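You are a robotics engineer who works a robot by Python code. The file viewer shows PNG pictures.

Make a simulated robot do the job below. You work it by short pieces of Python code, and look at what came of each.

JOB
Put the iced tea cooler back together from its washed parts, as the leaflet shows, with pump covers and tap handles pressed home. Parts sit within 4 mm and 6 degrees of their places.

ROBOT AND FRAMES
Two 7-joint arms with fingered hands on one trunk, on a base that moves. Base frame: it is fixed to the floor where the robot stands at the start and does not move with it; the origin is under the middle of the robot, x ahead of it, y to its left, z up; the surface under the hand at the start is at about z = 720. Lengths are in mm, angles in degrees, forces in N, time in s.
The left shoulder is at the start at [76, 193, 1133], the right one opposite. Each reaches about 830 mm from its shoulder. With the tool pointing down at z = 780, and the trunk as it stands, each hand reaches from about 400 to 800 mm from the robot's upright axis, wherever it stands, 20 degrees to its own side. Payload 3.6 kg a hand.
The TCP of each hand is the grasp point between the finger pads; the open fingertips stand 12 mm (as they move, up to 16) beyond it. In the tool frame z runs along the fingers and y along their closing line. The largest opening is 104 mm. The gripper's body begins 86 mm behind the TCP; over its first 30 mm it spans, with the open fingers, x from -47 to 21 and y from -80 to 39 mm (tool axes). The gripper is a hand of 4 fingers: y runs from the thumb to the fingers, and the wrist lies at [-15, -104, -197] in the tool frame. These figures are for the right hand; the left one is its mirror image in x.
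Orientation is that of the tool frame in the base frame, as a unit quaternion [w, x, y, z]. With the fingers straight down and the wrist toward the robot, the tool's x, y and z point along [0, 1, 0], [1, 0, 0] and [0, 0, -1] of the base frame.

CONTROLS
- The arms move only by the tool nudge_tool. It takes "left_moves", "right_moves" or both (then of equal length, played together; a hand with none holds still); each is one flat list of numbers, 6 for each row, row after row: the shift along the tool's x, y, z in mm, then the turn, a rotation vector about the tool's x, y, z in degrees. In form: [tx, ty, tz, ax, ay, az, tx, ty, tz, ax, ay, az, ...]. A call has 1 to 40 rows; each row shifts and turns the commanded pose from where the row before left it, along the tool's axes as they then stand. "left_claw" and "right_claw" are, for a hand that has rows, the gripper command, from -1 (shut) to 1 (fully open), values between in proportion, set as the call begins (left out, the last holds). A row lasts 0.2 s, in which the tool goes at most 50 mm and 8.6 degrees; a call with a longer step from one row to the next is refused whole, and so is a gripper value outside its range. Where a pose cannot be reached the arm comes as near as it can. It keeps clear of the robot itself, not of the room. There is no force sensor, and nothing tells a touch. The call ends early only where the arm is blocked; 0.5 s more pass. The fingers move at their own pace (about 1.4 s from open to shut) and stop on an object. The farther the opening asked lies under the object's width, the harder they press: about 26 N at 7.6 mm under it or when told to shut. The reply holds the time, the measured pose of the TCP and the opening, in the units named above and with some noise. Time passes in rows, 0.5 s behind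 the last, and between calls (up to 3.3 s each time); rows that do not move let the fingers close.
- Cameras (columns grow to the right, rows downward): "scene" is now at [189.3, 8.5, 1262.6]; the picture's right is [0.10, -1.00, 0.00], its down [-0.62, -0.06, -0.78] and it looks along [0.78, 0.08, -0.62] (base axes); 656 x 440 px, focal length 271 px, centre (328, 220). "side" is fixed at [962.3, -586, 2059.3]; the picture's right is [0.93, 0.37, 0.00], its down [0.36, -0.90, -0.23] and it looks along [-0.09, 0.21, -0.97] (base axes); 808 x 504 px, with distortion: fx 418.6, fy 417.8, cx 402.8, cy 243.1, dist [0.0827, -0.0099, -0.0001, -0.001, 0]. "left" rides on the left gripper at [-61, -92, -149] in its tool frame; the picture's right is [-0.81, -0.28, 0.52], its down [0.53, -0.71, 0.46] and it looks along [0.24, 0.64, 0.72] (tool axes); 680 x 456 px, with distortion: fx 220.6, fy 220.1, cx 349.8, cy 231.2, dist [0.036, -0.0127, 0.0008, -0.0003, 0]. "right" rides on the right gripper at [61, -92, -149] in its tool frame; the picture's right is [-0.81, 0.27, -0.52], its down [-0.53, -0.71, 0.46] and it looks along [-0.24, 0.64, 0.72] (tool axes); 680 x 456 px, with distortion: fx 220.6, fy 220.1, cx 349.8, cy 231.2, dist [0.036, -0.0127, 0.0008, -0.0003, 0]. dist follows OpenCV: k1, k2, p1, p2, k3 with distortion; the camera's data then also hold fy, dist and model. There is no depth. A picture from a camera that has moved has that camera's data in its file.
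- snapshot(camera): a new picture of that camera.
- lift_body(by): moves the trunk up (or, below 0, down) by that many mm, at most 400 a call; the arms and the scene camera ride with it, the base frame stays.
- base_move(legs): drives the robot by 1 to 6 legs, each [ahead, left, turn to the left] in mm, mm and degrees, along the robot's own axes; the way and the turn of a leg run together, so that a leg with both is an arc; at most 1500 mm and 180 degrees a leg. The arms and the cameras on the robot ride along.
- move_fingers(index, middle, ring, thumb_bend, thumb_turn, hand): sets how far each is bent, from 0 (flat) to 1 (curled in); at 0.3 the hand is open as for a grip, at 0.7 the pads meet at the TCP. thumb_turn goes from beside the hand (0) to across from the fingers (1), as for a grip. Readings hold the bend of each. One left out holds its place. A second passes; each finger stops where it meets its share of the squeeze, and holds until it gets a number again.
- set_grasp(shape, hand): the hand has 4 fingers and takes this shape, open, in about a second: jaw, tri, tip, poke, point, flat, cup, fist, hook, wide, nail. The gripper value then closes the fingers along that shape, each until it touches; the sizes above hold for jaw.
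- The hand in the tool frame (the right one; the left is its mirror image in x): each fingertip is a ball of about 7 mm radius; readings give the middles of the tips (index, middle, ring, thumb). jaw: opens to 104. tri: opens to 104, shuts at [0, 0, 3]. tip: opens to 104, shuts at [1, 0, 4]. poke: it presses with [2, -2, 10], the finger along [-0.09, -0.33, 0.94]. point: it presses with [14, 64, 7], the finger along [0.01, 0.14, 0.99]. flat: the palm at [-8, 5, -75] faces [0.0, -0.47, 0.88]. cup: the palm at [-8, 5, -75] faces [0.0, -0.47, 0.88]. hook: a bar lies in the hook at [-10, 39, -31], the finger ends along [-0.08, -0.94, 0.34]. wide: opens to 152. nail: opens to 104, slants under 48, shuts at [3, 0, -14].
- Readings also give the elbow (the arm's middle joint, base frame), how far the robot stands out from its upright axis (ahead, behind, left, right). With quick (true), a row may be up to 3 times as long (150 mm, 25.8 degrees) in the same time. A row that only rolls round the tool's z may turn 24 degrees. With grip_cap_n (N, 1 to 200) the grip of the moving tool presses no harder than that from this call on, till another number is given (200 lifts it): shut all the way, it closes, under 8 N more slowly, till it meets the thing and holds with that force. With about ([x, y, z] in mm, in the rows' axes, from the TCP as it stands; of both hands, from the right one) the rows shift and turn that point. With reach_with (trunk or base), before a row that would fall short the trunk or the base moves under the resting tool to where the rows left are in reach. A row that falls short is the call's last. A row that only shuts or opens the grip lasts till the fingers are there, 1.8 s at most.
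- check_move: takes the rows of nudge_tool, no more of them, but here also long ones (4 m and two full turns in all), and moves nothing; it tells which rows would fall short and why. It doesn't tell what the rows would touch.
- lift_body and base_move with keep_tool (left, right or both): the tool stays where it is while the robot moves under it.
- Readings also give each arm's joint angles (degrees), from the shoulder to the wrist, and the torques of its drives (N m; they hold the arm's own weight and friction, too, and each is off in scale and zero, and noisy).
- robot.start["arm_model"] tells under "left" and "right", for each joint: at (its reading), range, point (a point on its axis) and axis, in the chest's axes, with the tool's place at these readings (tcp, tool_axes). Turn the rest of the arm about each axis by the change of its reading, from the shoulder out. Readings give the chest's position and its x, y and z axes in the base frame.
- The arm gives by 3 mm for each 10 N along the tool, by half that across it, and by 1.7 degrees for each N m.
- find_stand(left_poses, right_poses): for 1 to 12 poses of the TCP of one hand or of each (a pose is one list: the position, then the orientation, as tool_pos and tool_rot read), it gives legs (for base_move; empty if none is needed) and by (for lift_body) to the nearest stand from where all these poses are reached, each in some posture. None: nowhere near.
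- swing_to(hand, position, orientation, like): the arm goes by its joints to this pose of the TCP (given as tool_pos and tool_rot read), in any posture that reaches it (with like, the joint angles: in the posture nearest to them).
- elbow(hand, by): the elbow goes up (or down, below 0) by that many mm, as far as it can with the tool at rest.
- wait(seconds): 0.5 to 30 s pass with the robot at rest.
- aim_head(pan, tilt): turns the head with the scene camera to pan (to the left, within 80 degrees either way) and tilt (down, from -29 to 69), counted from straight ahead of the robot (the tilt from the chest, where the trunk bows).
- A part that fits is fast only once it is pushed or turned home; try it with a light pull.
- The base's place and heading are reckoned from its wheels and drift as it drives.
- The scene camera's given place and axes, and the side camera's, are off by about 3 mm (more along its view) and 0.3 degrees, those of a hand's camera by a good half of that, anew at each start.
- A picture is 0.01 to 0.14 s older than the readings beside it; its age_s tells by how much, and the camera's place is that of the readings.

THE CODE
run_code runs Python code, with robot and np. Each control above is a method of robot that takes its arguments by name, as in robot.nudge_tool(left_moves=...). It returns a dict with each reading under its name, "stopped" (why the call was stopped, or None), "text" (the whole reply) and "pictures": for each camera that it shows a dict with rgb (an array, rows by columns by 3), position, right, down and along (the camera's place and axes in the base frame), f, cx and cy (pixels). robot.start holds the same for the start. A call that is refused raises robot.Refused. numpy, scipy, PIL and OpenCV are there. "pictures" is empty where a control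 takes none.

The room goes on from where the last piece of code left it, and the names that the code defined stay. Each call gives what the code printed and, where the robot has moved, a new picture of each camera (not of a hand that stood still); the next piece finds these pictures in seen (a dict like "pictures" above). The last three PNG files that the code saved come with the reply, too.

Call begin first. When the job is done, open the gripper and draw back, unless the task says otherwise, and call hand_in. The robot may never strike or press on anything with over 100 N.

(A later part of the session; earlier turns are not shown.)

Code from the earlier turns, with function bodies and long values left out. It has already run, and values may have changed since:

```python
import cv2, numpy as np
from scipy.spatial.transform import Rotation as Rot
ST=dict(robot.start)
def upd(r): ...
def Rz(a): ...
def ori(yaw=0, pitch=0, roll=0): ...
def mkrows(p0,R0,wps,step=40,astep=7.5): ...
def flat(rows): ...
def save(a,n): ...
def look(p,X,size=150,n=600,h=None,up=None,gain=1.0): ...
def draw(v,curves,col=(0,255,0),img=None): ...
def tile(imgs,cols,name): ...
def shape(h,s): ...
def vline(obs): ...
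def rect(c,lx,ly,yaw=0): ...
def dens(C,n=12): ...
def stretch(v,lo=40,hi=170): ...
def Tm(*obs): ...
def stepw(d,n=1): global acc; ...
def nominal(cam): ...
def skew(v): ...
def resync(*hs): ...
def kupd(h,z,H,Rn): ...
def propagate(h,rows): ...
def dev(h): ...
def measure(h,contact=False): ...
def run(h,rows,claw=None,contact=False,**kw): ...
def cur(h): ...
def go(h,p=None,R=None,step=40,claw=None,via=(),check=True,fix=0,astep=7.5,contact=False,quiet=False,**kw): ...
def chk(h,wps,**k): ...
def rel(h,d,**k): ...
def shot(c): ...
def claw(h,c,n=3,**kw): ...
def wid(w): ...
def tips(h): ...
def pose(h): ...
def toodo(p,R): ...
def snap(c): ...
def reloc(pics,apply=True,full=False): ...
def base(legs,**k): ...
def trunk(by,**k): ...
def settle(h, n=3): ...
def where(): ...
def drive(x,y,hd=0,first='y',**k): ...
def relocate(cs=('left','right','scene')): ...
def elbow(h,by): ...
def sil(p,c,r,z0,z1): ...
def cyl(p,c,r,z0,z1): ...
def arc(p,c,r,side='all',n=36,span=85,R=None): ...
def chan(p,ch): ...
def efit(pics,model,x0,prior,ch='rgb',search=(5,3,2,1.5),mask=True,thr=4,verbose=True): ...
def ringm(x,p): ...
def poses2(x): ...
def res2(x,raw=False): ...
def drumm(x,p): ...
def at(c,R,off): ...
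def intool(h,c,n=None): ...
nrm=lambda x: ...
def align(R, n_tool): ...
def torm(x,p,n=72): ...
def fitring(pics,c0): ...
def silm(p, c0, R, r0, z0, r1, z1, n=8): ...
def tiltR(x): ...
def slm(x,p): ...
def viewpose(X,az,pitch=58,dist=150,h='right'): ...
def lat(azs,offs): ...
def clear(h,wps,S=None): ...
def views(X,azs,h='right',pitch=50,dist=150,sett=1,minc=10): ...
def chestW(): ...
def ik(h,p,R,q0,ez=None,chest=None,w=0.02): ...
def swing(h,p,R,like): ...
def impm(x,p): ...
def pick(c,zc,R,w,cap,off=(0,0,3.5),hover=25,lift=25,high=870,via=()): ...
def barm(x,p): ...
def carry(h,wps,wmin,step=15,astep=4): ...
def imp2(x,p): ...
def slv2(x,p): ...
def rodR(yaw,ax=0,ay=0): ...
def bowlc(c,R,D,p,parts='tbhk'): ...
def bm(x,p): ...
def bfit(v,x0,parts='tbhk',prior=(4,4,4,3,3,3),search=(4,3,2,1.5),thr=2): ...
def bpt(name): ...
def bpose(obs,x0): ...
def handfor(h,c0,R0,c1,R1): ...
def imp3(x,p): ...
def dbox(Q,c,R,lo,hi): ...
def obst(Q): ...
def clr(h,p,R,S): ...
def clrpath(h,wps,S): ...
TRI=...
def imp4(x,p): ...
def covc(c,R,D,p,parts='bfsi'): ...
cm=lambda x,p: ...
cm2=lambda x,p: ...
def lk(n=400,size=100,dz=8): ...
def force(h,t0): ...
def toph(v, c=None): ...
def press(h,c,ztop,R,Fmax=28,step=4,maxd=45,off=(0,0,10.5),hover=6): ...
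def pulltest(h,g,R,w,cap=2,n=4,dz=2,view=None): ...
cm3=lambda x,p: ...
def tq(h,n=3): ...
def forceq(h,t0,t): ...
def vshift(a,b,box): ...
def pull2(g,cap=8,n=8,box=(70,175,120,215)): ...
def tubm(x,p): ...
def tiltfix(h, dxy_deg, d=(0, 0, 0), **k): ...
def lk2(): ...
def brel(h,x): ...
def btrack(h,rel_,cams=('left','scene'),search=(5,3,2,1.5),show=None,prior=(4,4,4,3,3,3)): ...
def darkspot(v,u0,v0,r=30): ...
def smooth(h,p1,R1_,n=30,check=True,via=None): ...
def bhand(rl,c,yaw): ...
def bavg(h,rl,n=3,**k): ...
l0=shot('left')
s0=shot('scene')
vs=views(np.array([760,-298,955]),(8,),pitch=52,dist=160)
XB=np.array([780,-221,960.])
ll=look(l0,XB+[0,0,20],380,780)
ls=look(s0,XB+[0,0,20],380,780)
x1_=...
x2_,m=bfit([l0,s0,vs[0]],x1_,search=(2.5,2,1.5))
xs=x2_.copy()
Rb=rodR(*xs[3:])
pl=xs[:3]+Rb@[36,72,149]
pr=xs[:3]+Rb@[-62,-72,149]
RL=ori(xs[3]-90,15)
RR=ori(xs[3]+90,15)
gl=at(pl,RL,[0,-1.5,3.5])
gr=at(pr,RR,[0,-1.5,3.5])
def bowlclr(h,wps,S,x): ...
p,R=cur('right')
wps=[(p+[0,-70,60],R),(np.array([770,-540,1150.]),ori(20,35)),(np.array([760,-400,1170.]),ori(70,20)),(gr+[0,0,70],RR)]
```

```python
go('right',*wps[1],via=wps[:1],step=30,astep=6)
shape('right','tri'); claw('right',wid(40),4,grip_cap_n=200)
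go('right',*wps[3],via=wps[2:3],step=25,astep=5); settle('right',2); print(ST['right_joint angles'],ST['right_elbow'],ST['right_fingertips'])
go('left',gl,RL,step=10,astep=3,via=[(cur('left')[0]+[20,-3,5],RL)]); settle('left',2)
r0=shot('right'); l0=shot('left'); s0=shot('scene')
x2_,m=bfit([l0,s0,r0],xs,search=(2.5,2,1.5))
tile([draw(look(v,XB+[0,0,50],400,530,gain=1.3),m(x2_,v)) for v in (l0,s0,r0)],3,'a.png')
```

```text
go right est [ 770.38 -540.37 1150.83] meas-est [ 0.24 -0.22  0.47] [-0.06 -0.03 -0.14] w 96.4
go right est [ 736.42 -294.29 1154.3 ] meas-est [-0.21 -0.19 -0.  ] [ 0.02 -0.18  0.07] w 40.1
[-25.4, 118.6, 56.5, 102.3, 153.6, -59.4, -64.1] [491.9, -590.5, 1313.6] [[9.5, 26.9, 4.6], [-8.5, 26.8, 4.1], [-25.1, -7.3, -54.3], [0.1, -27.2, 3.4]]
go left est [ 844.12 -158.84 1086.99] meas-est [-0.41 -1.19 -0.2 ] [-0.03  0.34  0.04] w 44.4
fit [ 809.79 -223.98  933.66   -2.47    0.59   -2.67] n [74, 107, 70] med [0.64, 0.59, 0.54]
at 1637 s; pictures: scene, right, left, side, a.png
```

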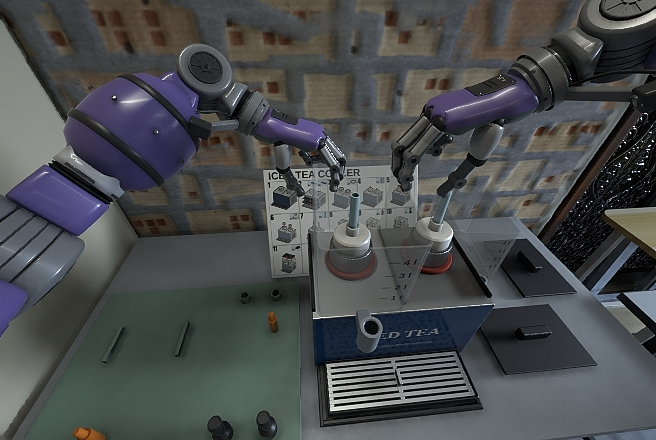

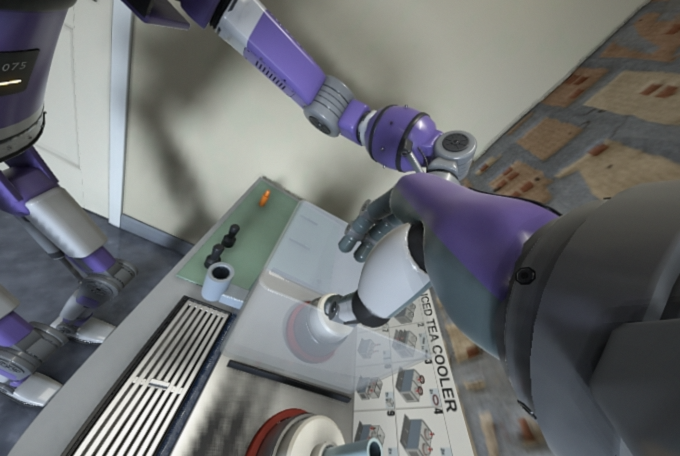

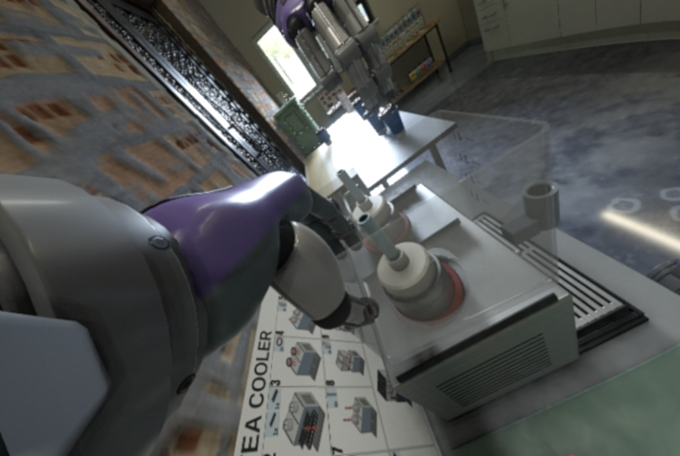

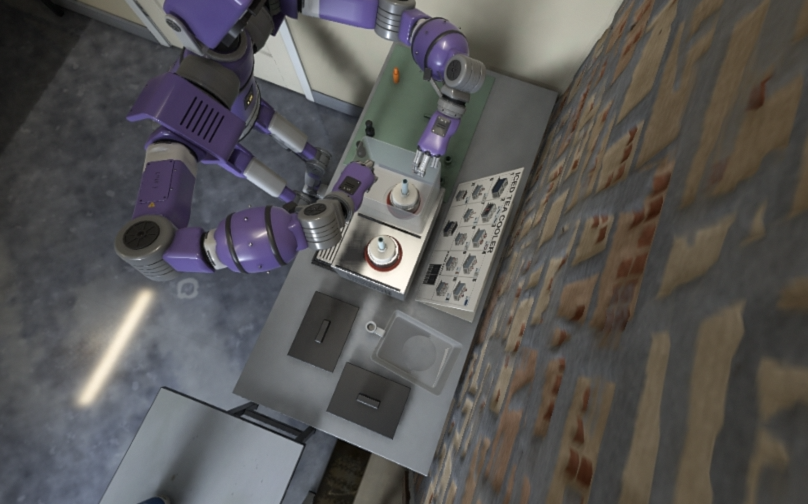

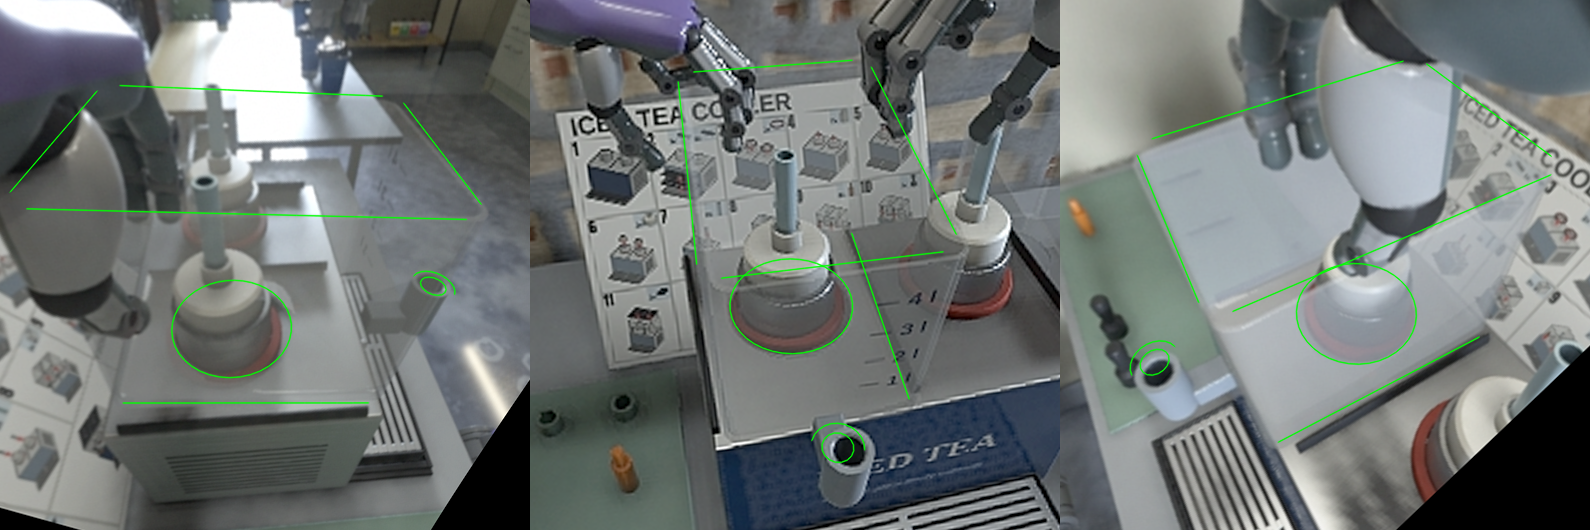

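```python
L=[look(v,XB+[0,0,50],400,530) for v in (l0,s0,r0)]
x1_=bpose([(L[1],'tap',318,450),(L[1],'frt',435,252),(L[1],'flt',180,288),(L[1],'flb',197,432),(L[0],'tap',430,285),(L[0],'flt',485,213),(L[0],'flb',378,398),(L[2],'tap',97,370),(L[2],'frt',162,328),(L[2],'flt',80,150)],xs)
x2_,m=bfit([l0,s0,r0],x1_,search=(2.5,2,1.5))
tile([draw(look(v,XB+[0,0,50],400,530,gain=1.3),m(x2_,v)) for v in (l0,s0,r0)],3,'a.png')
Rb=rodR(*x2_[3:]); print([(n,(x2_[:3]+Rb@bpt(n)).round()) for n in('flb','frb','blb','brb','tap')])
```

```text
pose [ 811.75 -224.97  933.02   -1.45    1.2    -3.77] res [3.35 1.15 3.66 4.56 1.56 0.81 1.04 1.6  2.8  3.21]
fit [ 809.94 -222.95  931.82    0.09    1.27   -3.53] n [101, 115, 88] med [0.55, 0.42, 0.29]
[('flb', array([ 692., -152.,  926.])), ('frb', array([ 692., -294.,  923.])), ('blb', array([ 898., -152.,  939.])), ('brb', array([ 898., -294.,  936.])), ('tap', array([ 642., -224.,  976.]))]
at 1637 s; pictures: a.png
```

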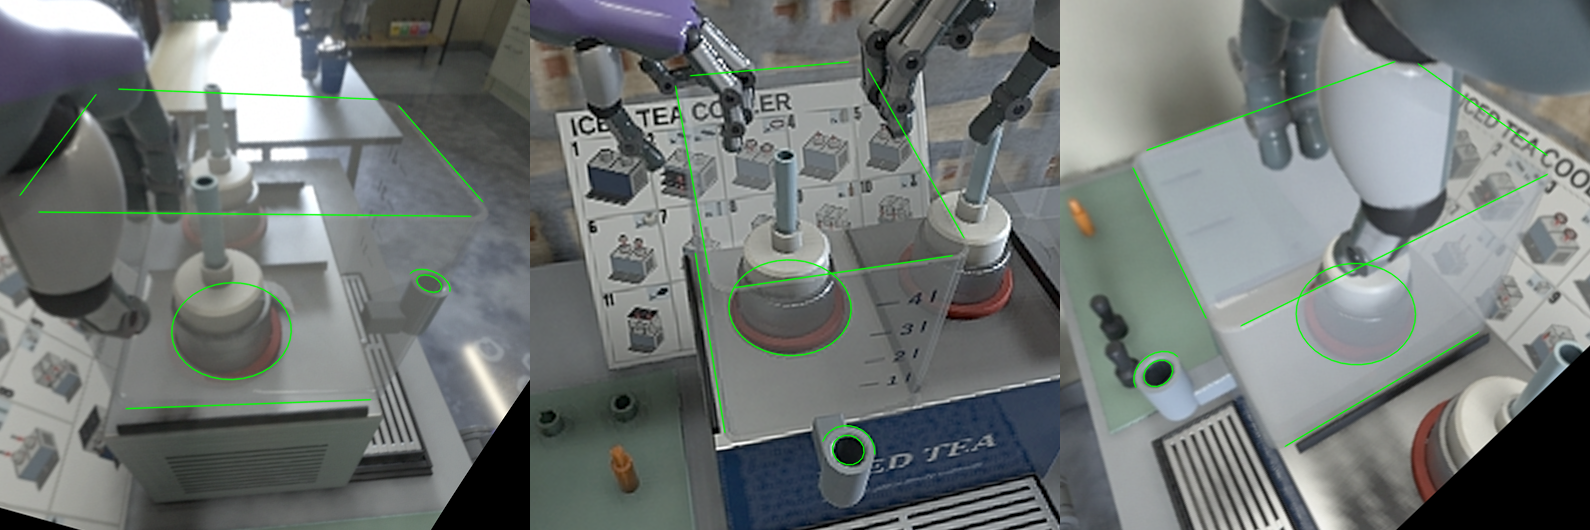

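```python
def both(pl,Rl,pr,Rr,n=10,check=True,lc=None,rc=None,**kw):
    u=np.arange(1,n+1)/n; s=u-np.sin(2*np.pi*u)/(2*np.pi); rows={}
    for h,p1,R1_ in (('left',pl,Rl),('right',pr,Rr)):
        p0,R0=cur(h); rv=Rot.from_matrix(R0.T@R1_).as_rotvec()
        rows[h]=mkrows(p0,R0,[(p0+(np.array(p1)-p0)*k,R0@Rot.from_rotvec(rv*k).as_matrix()) for k in s],step=49,astep=8.4); assert len(rows[h])==n
    a={h+'_moves':flat(rows[h]) for h in rows}
    if check:
        t=robot.check_move(**a)['text']
        if 'would fall short' in t: print(t); raise RuntimeError('short')
    if lc is not None: a['left_claw']=lc
    if rc is not None: a['right_claw']=rc
    r=upd(robot.nudge_tool(**a,**kw))
    if r['stopped']: print('STOPPED',r['stopped']); resync(); raise RuntimeError('stopped')
    for h in rows: propagate(h,rows[h]); measure(h,True)
    print('both dev',dev('left')[0],dev('right')[0]); return r
def bothrel(d,n=4,**k): return both(cur('left')[0]+d,cur('left')[1],cur('right')[0]+d,cur('right')[1],n,**k)
def bothbowl(x0,c1,yaw,n=10):
    a=handfor('left',x0[:3],rodR(*x0[3:]),c1,Rz(yaw)); b=handfor('right',x0[:3],rodR(*x0[3:]),c1,Rz(yaw)); return both(*a,*b,n)
xs=x2_.copy(); Rb=rodR(*xs[3:])
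RL=ori(xs[3]-90,15); RR=ori(xs[3]+90,15)
gl=at(xs[:3]+Rb@[36,72,149],RL,[0,-2,3.5]); gr=at(xs[:3]+Rb@[-62,-72,149],RR,[0,-2,3.5]); print(gl,gr)
go('left',gl,RL,step=5,astep=2); go('right',gr+[0,0,45],RR,step=12); settle('right',1); go('right',gr,RR,step=8,contact=True)
bothrel(np.zeros(3),n=8,lc=-1,rc=-1,grip_cap_n=14); print(ST['left_fingertips'],ST['right_fingertips'])
def b3(x0,name='a.png',cams=('left','scene','right'),search=(3,2,1.5)):
    vs=[shot(c) for c in cams]; x,m=bfit(vs,x0,search=search)
    tile([draw(look(v,x[:3]+[-35,0,80],400,530,gain=1.3),m(x,v)) for v in vs],len(vs),name); return x
x3_=b3(xs)
```

```text
[ 836.54 -155.27 1088.21] [ 739.03 -297.26 1078.99]
go left est [ 836.61 -155.35 1088.31] meas-est [ 0.24 -0.34  0.39] [ 0.06 -0.15  0.05] w 44.4
go right est [ 739.01 -297.29 1124.04] meas-est [-0.02 -0.11  0.16] [0.05 0.15 0.05] w 40.1
go right est [ 739.03 -297.26 1078.99] meas-est [-1.06 -2.13 -0.69] [ 0.06  0.18 -0.06] w 40.1
both dev [-0.46 -0.13 -0.71] [-0.86 -1.73 -0.19]
[[-7.8, 2.2, 4.2], [9.2, 1.2, 2.8], [25.4, -5.3, -65.2], [0.2, -12.9, 3.1]] [[7.9, 5.3, 4.2], [-10.1, 4.6, 4.1], [-25.0, -4.9, -65.3], [-0.7, -7.4, 1.7]]
fit [ 810.09 -222.77  931.64    0.46    0.34   -3.67] n [97, 112, 70] med [0.39, 0.4, 0.3]
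at 1644 s; pictures: scene, right, left, side, a.png
```

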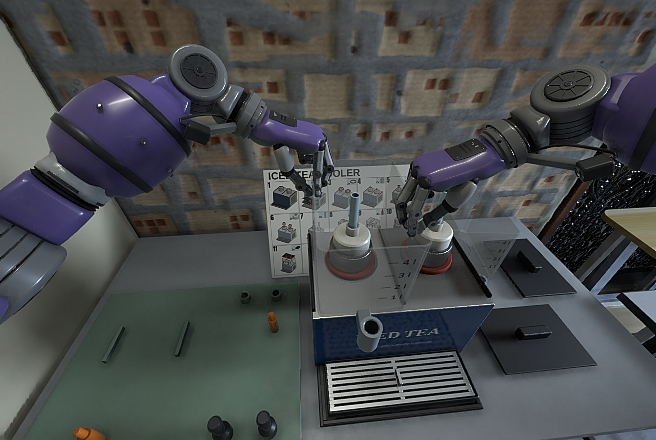

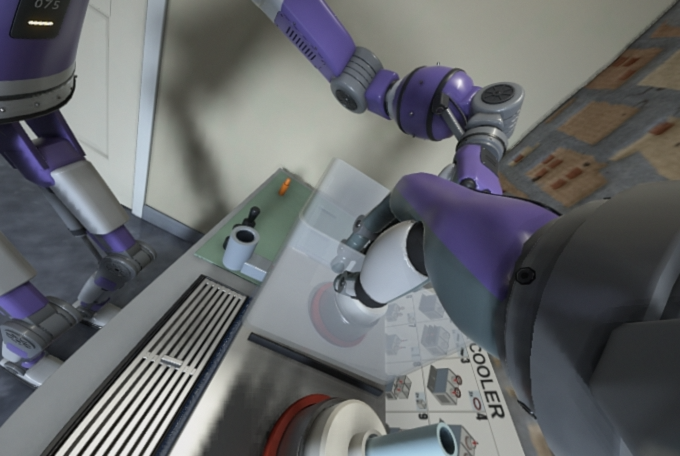

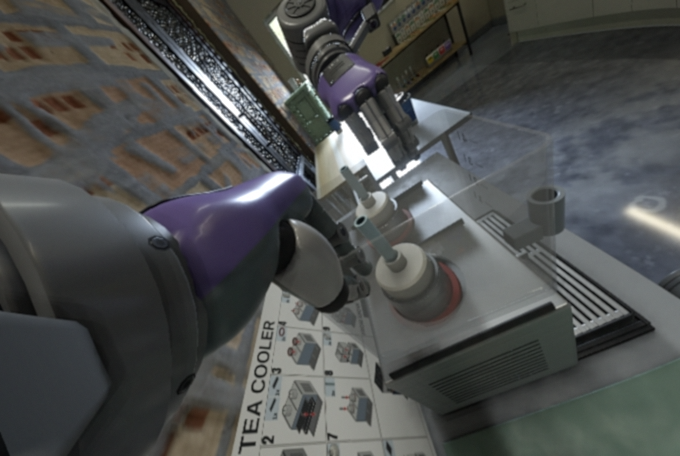

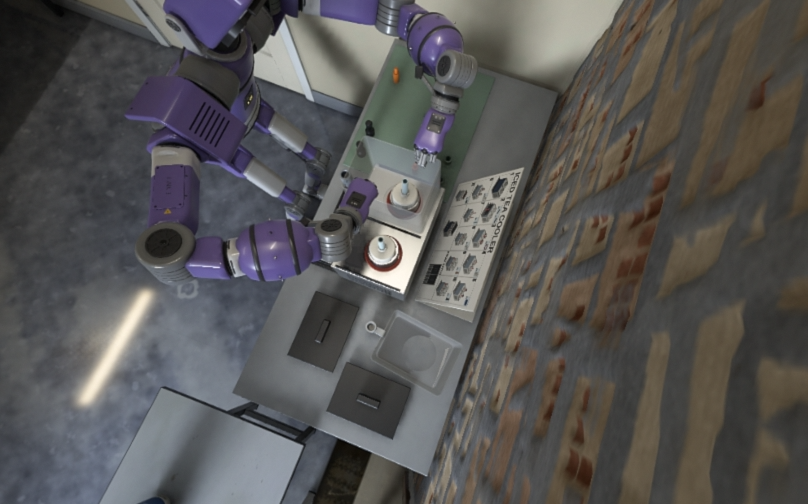

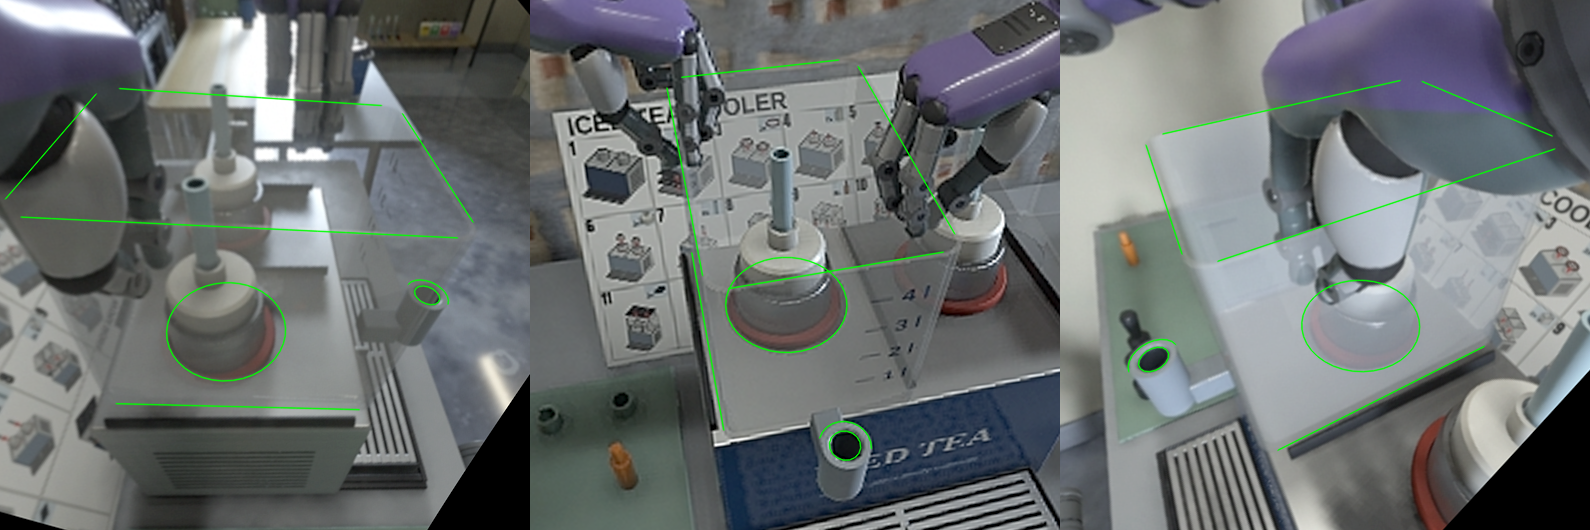

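```python
bothrel(np.array([0,0,5.]),n=5); xa=x3_+[0,0,5,0,0,0]
bothbowl(xa,[818,-221.3,937],0.6,n=12)
upd(robot.wait(seconds=1)); x4_=b3([818,-221.3,935,0.6,0,0],search=(5,3,2,1.5))
```

```text
both dev [ 1.34  0.06 -1.11] [-0.55 -0.73 -1.69]
both dev [-0.56 -1.32 -0.85] [-0.52 -0.85 -1.03]
fit [ 825.69 -225.4   936.58   -0.22   -0.63   -2.72] n [101, 122, 71] med [0.5, 0.5, 0.5]
at 1650 s; pictures: scene, right, left, side, a.png
```

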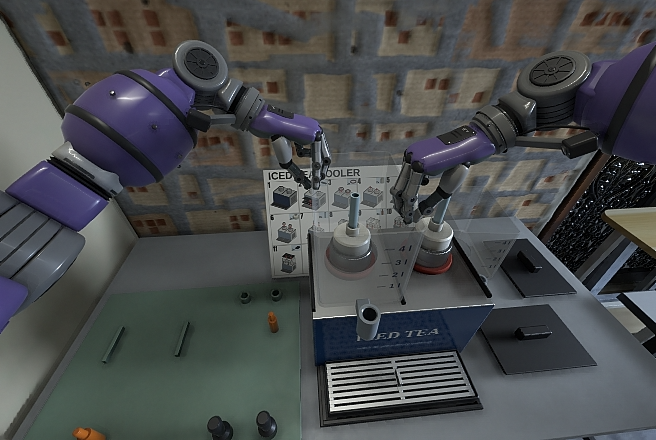

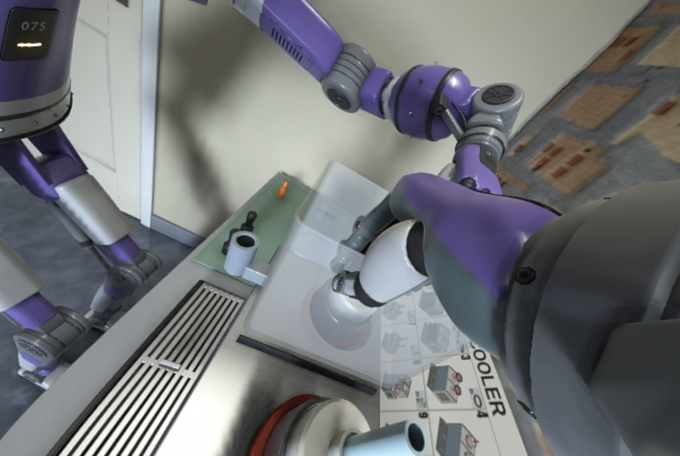

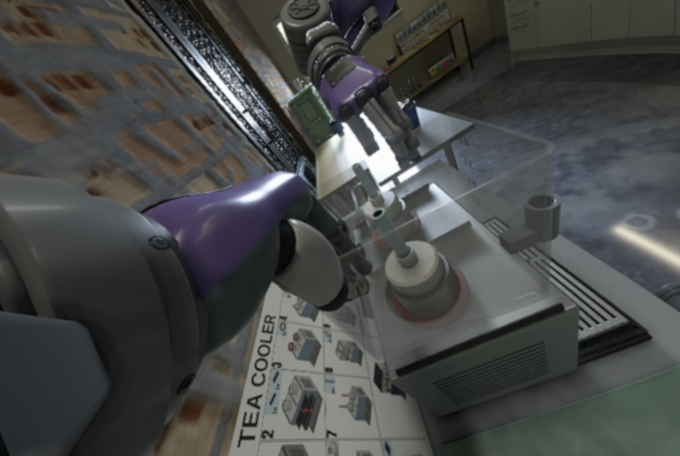

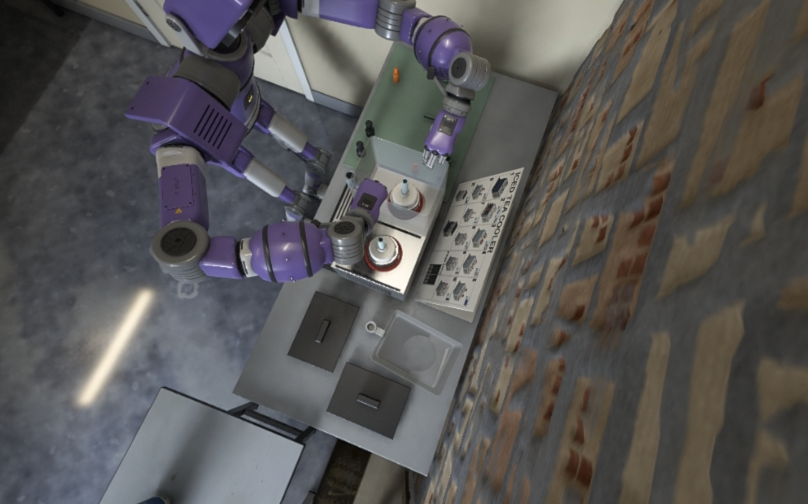

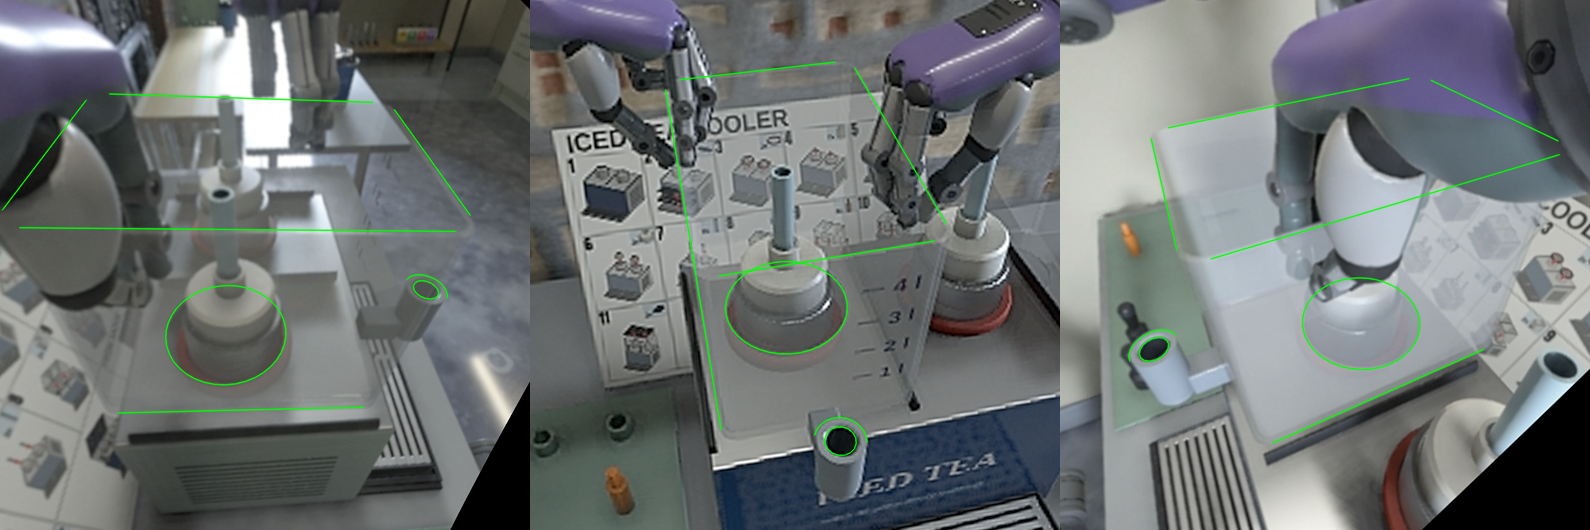

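```python
def bothshift(x0,d,dyaw=0,n=10):
    o=[]
    for h in('left','right'):
        p,R=cur(h); o+=[x0[:3]+np.array(d,float)+Rz(dyaw)@(p-x0[:3]),Rz(dyaw)@R]
    return both(*o,n)
bothshift(x4_,[818-x4_[0],-221.3-x4_[1],0],0.6-x4_[3],n=10)
upd(robot.wait(seconds=1.5)); x5_=b3([818,-221.3,936.5,0.6,x4_[4],x4_[5]],search=(4,3,2,1.5))
```

```text
both dev [ 0.02  1.52 -0.65] [-0.31 -1.03 -0.63]
fit [ 819.73 -222.56  936.98    1.32   -1.12   -3.48] n [89, 117, 76] med [0.33, 0.52, 0.26]
at 1653 s; pictures: scene, right, left, side, a.png
```

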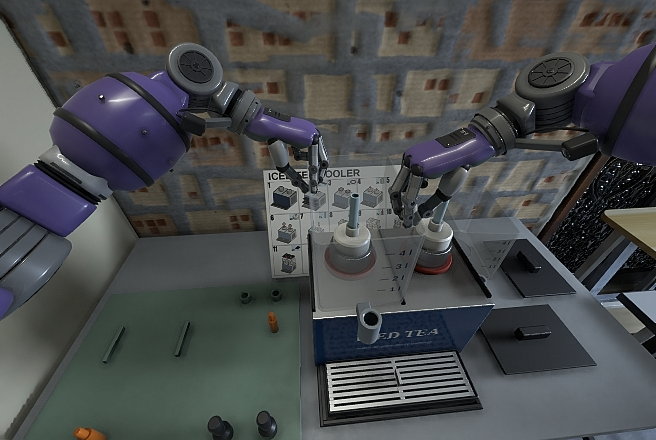

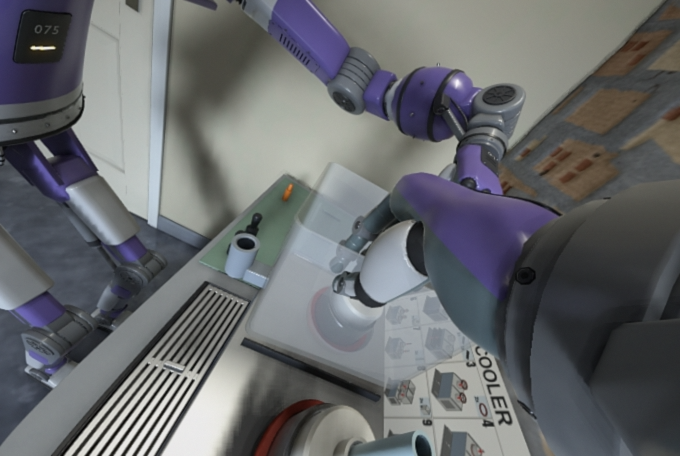

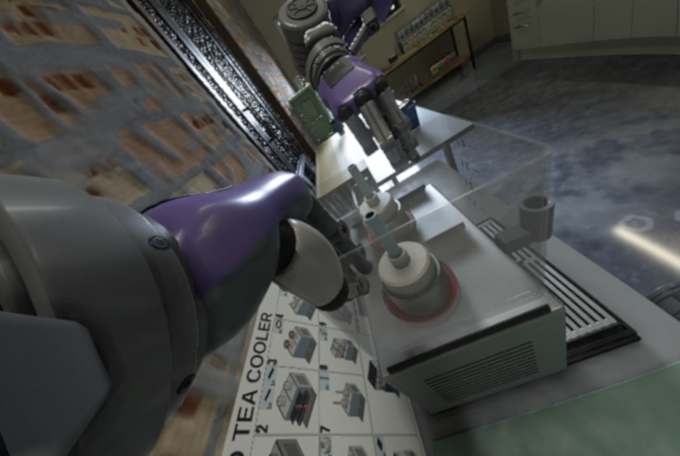

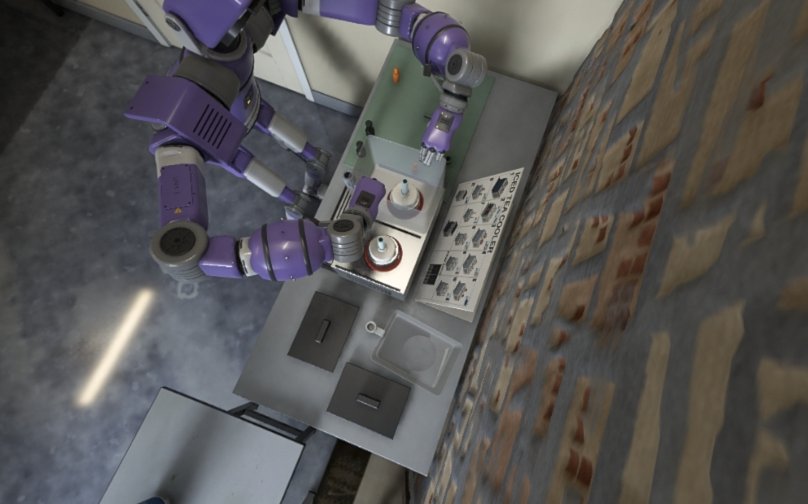

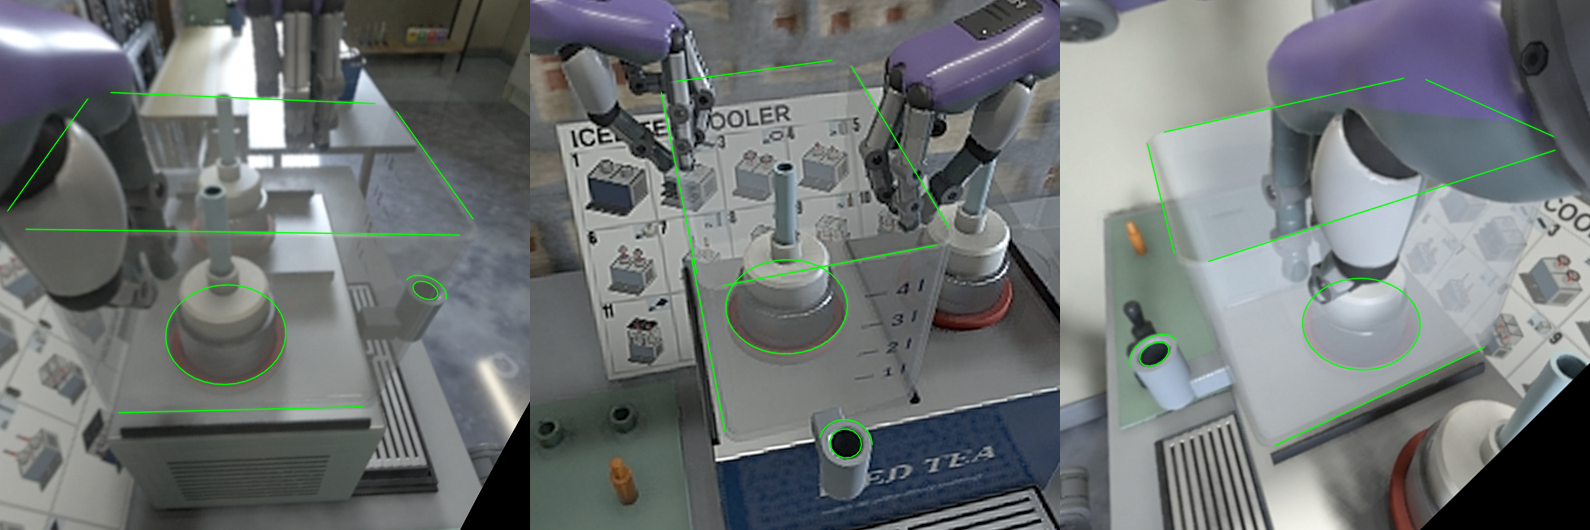

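```python
import inspect
x6=b3(x5_); print(x6)
for h in('left','right'): print(h,cur(h)[0],ST[h+'_opening'] if h+'_opening' in ST else None)
print([k for k in ST.keys()])
s=shot('scene'); save(s['rgb'],'b.png') if False else None
from PIL import Image
Image.fromarray(s['rgb']).resize((1312,880),Image.LANCZOS).save('b.png')
```

```text
fit [ 819.67 -222.49  936.92    1.36   -1.07   -3.42] n [95, 118, 75] med [0.32, 0.53, 0.3]
[ 819.67 -222.49  936.92    1.36   -1.07   -3.42]
left [ 845.58 -148.36 1091.25] None
right [ 750.03 -291.93 1089.03] None
['stopped', 'text', 'clock', 'left_tool_pos', 'left_tool_rot', 'left_gripper_width', 'left_shape', 'left_bend', 'left_fingertips', 'left_joint angles', 'left_joint torques', 'left_elbow', 'right_tool_pos', 'right_tool_rot', 'right_gripper_width', 'right_shape', 'right_bend', 'right_fingertips', 'right_joint angles', 'right_joint torques', 'right_elbow', 'trunk travel left (down, up)', 'robot x, y, heading', 'stands out', 'chest position', 'chest axes', 'head pan, tilt', 'pictures', 'arm_model', "right joints allow a turn about the tool's z of", "left joints allow a turn about the tool's z of", 'right hand out of reach, approached as far as the arm can', 'stopped in row 4 (left hand)', 'left hand out of reach, approached as far as the arm can']
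at 1653 s; pictures: a.png, b.png
```

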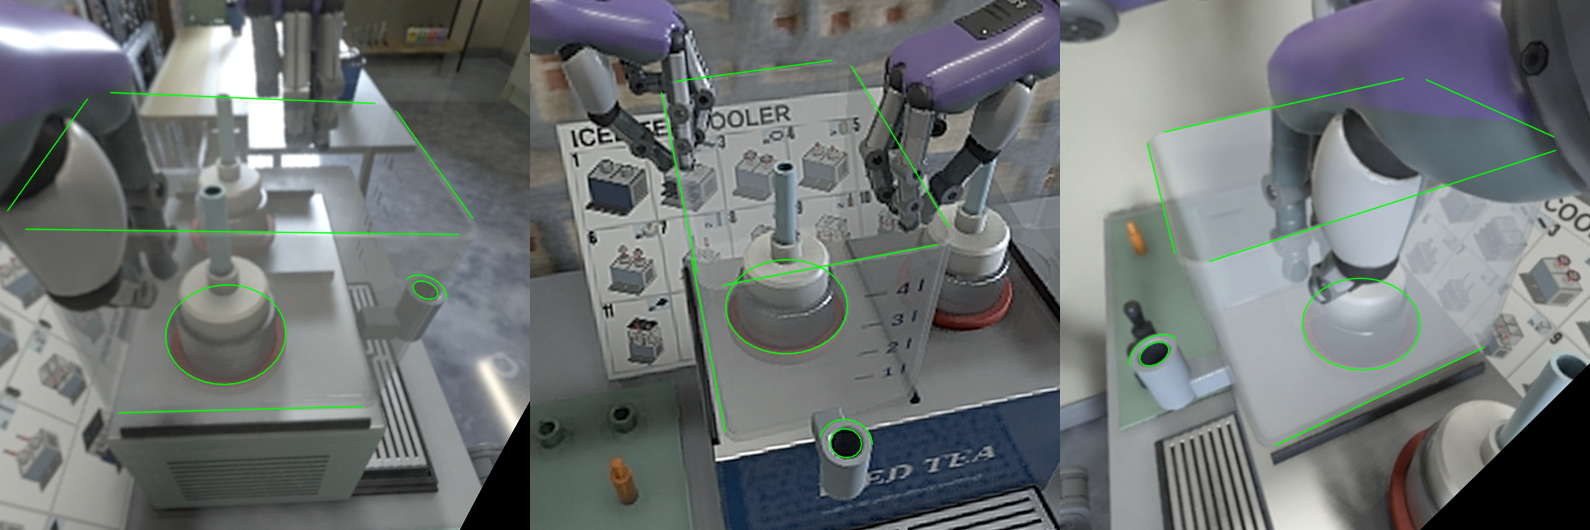

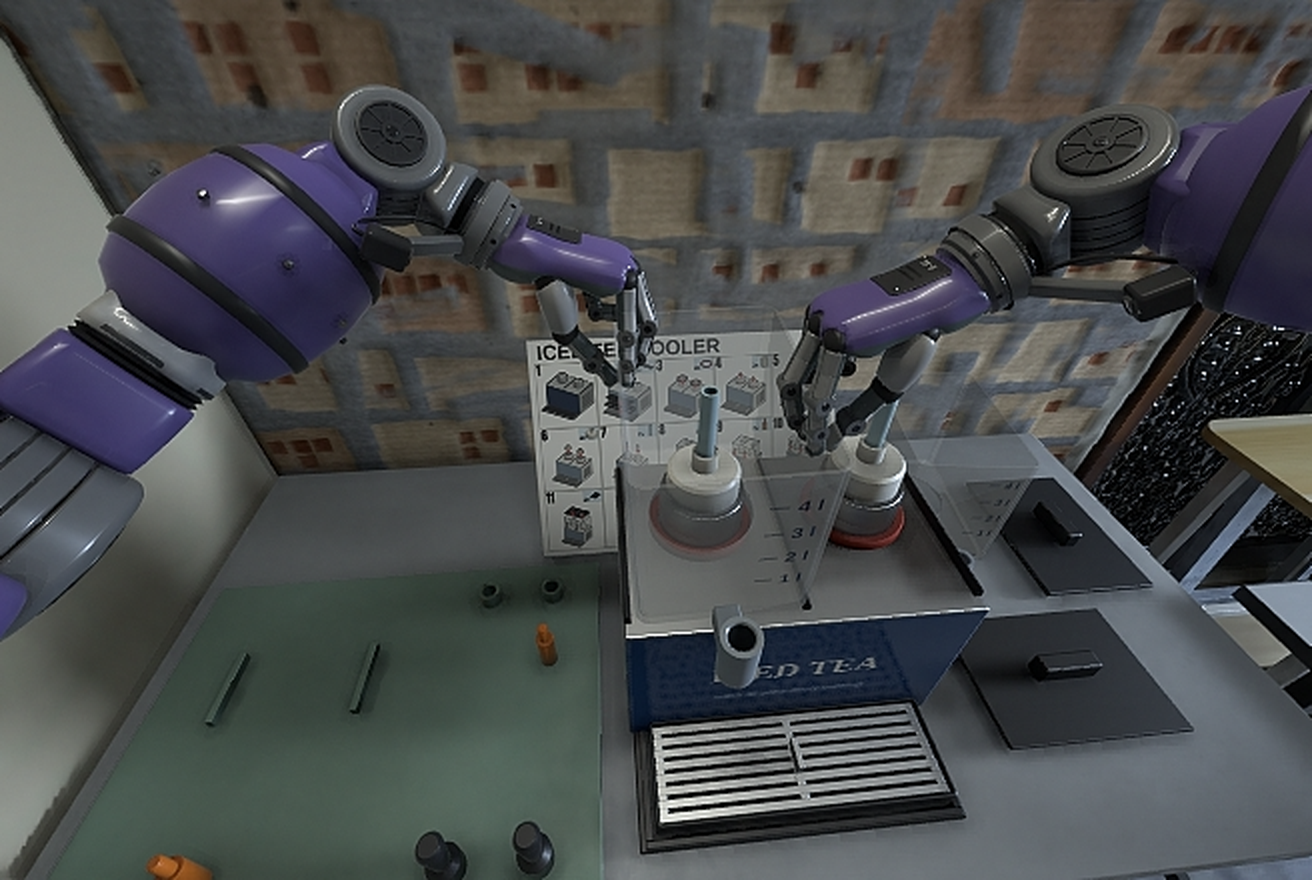

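```python
tL=tq('left',2); tR=np.array(ST['right_joint torques'])
bothshift(x6,[-1.3,1.2,-9],-0.7,n=10)
robot.wait(seconds=1.0); upd(robot.wait(seconds=0.5))
print(force('left',tL),force('right',tR))
x7=b3(x6+[-1.3,1.2,-9,-0.7,0,0]); print(x7)
```

```text
both dev [-0.28  1.05  0.65] [ 1.75 -0.39 -1.03]
[-1.79 -2.65  1.72] [3.34 1.66 2.84]
fit [ 815.6  -221.37  926.45    0.42   -0.74   -2.15] n [78, 130, 69] med [0.49, 0.52, 0.28]
[ 815.6  -221.37  926.45    0.42   -0.74   -2.15]
at 1658 s; pictures: scene, right, left, side, a.png
```

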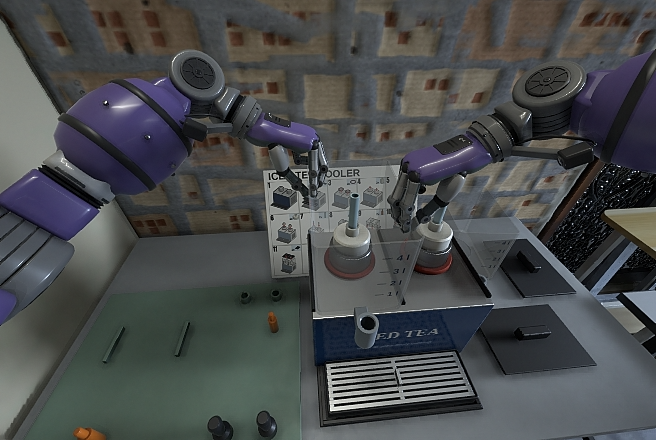

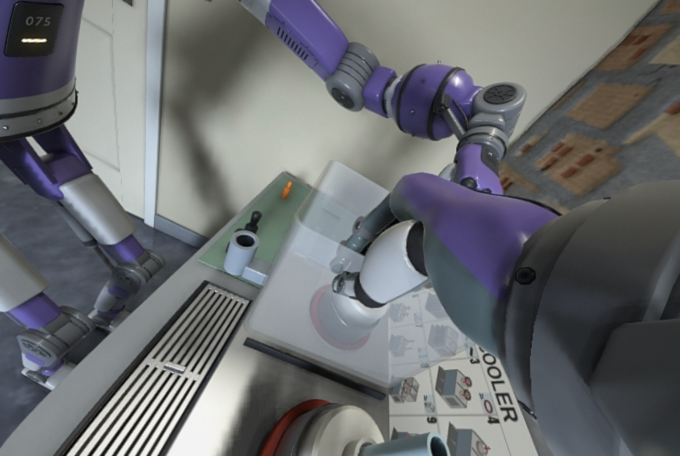

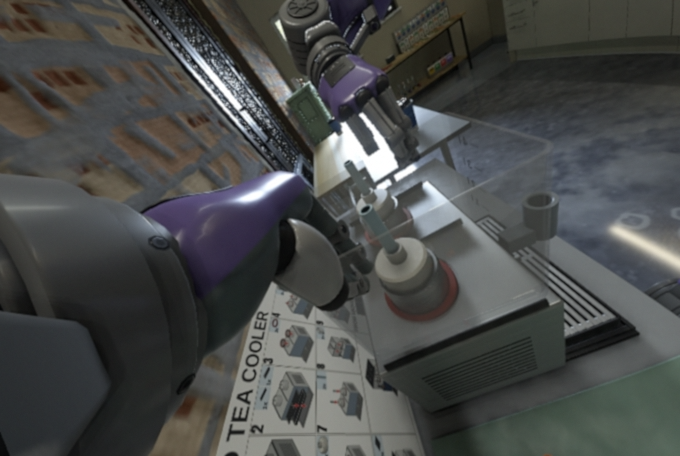

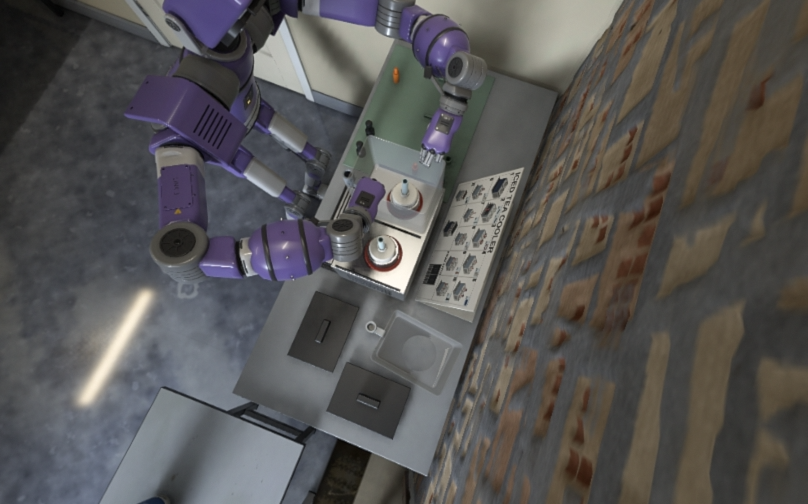

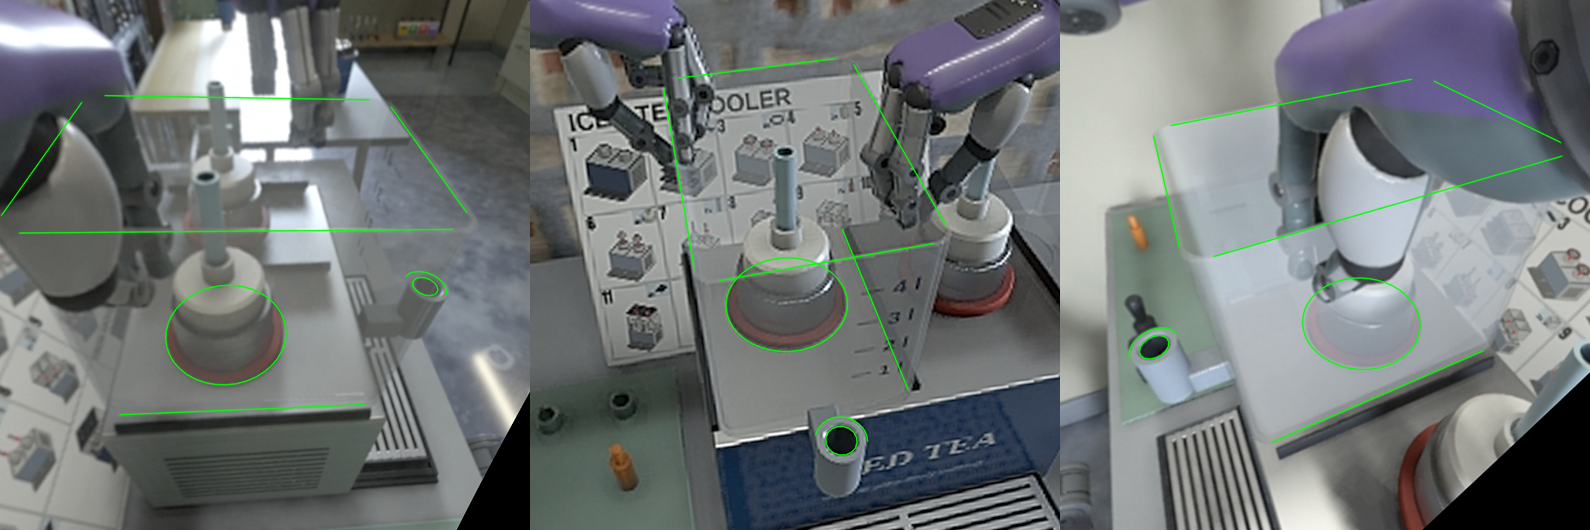

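```python
bothbowl(x7,[818,-221.3,920],0.6,n=10)
robot.wait(seconds=0.5); upd(robot.wait(seconds=0.5))
print(force('left',tL),force('right',tR))
x8=b3(np.array([818,-221.3,921,0.6,0,0])); print(x8)
```

```text
both dev [ 0.49  0.81 -0.61] [-0.3  -1.72 -0.42]
[-0.59 -2.05  0.51] [2.57 3.29 0.05]
fit [ 816.51 -221.09  923.09    0.24    0.01   -0.09] n [86, 125, 72] med [0.27, 0.5, 0.29]
[ 816.51 -221.09  923.09    0.24    0.01   -0.09]
at 1662 s; pictures: scene, right, left, side, a.png
```

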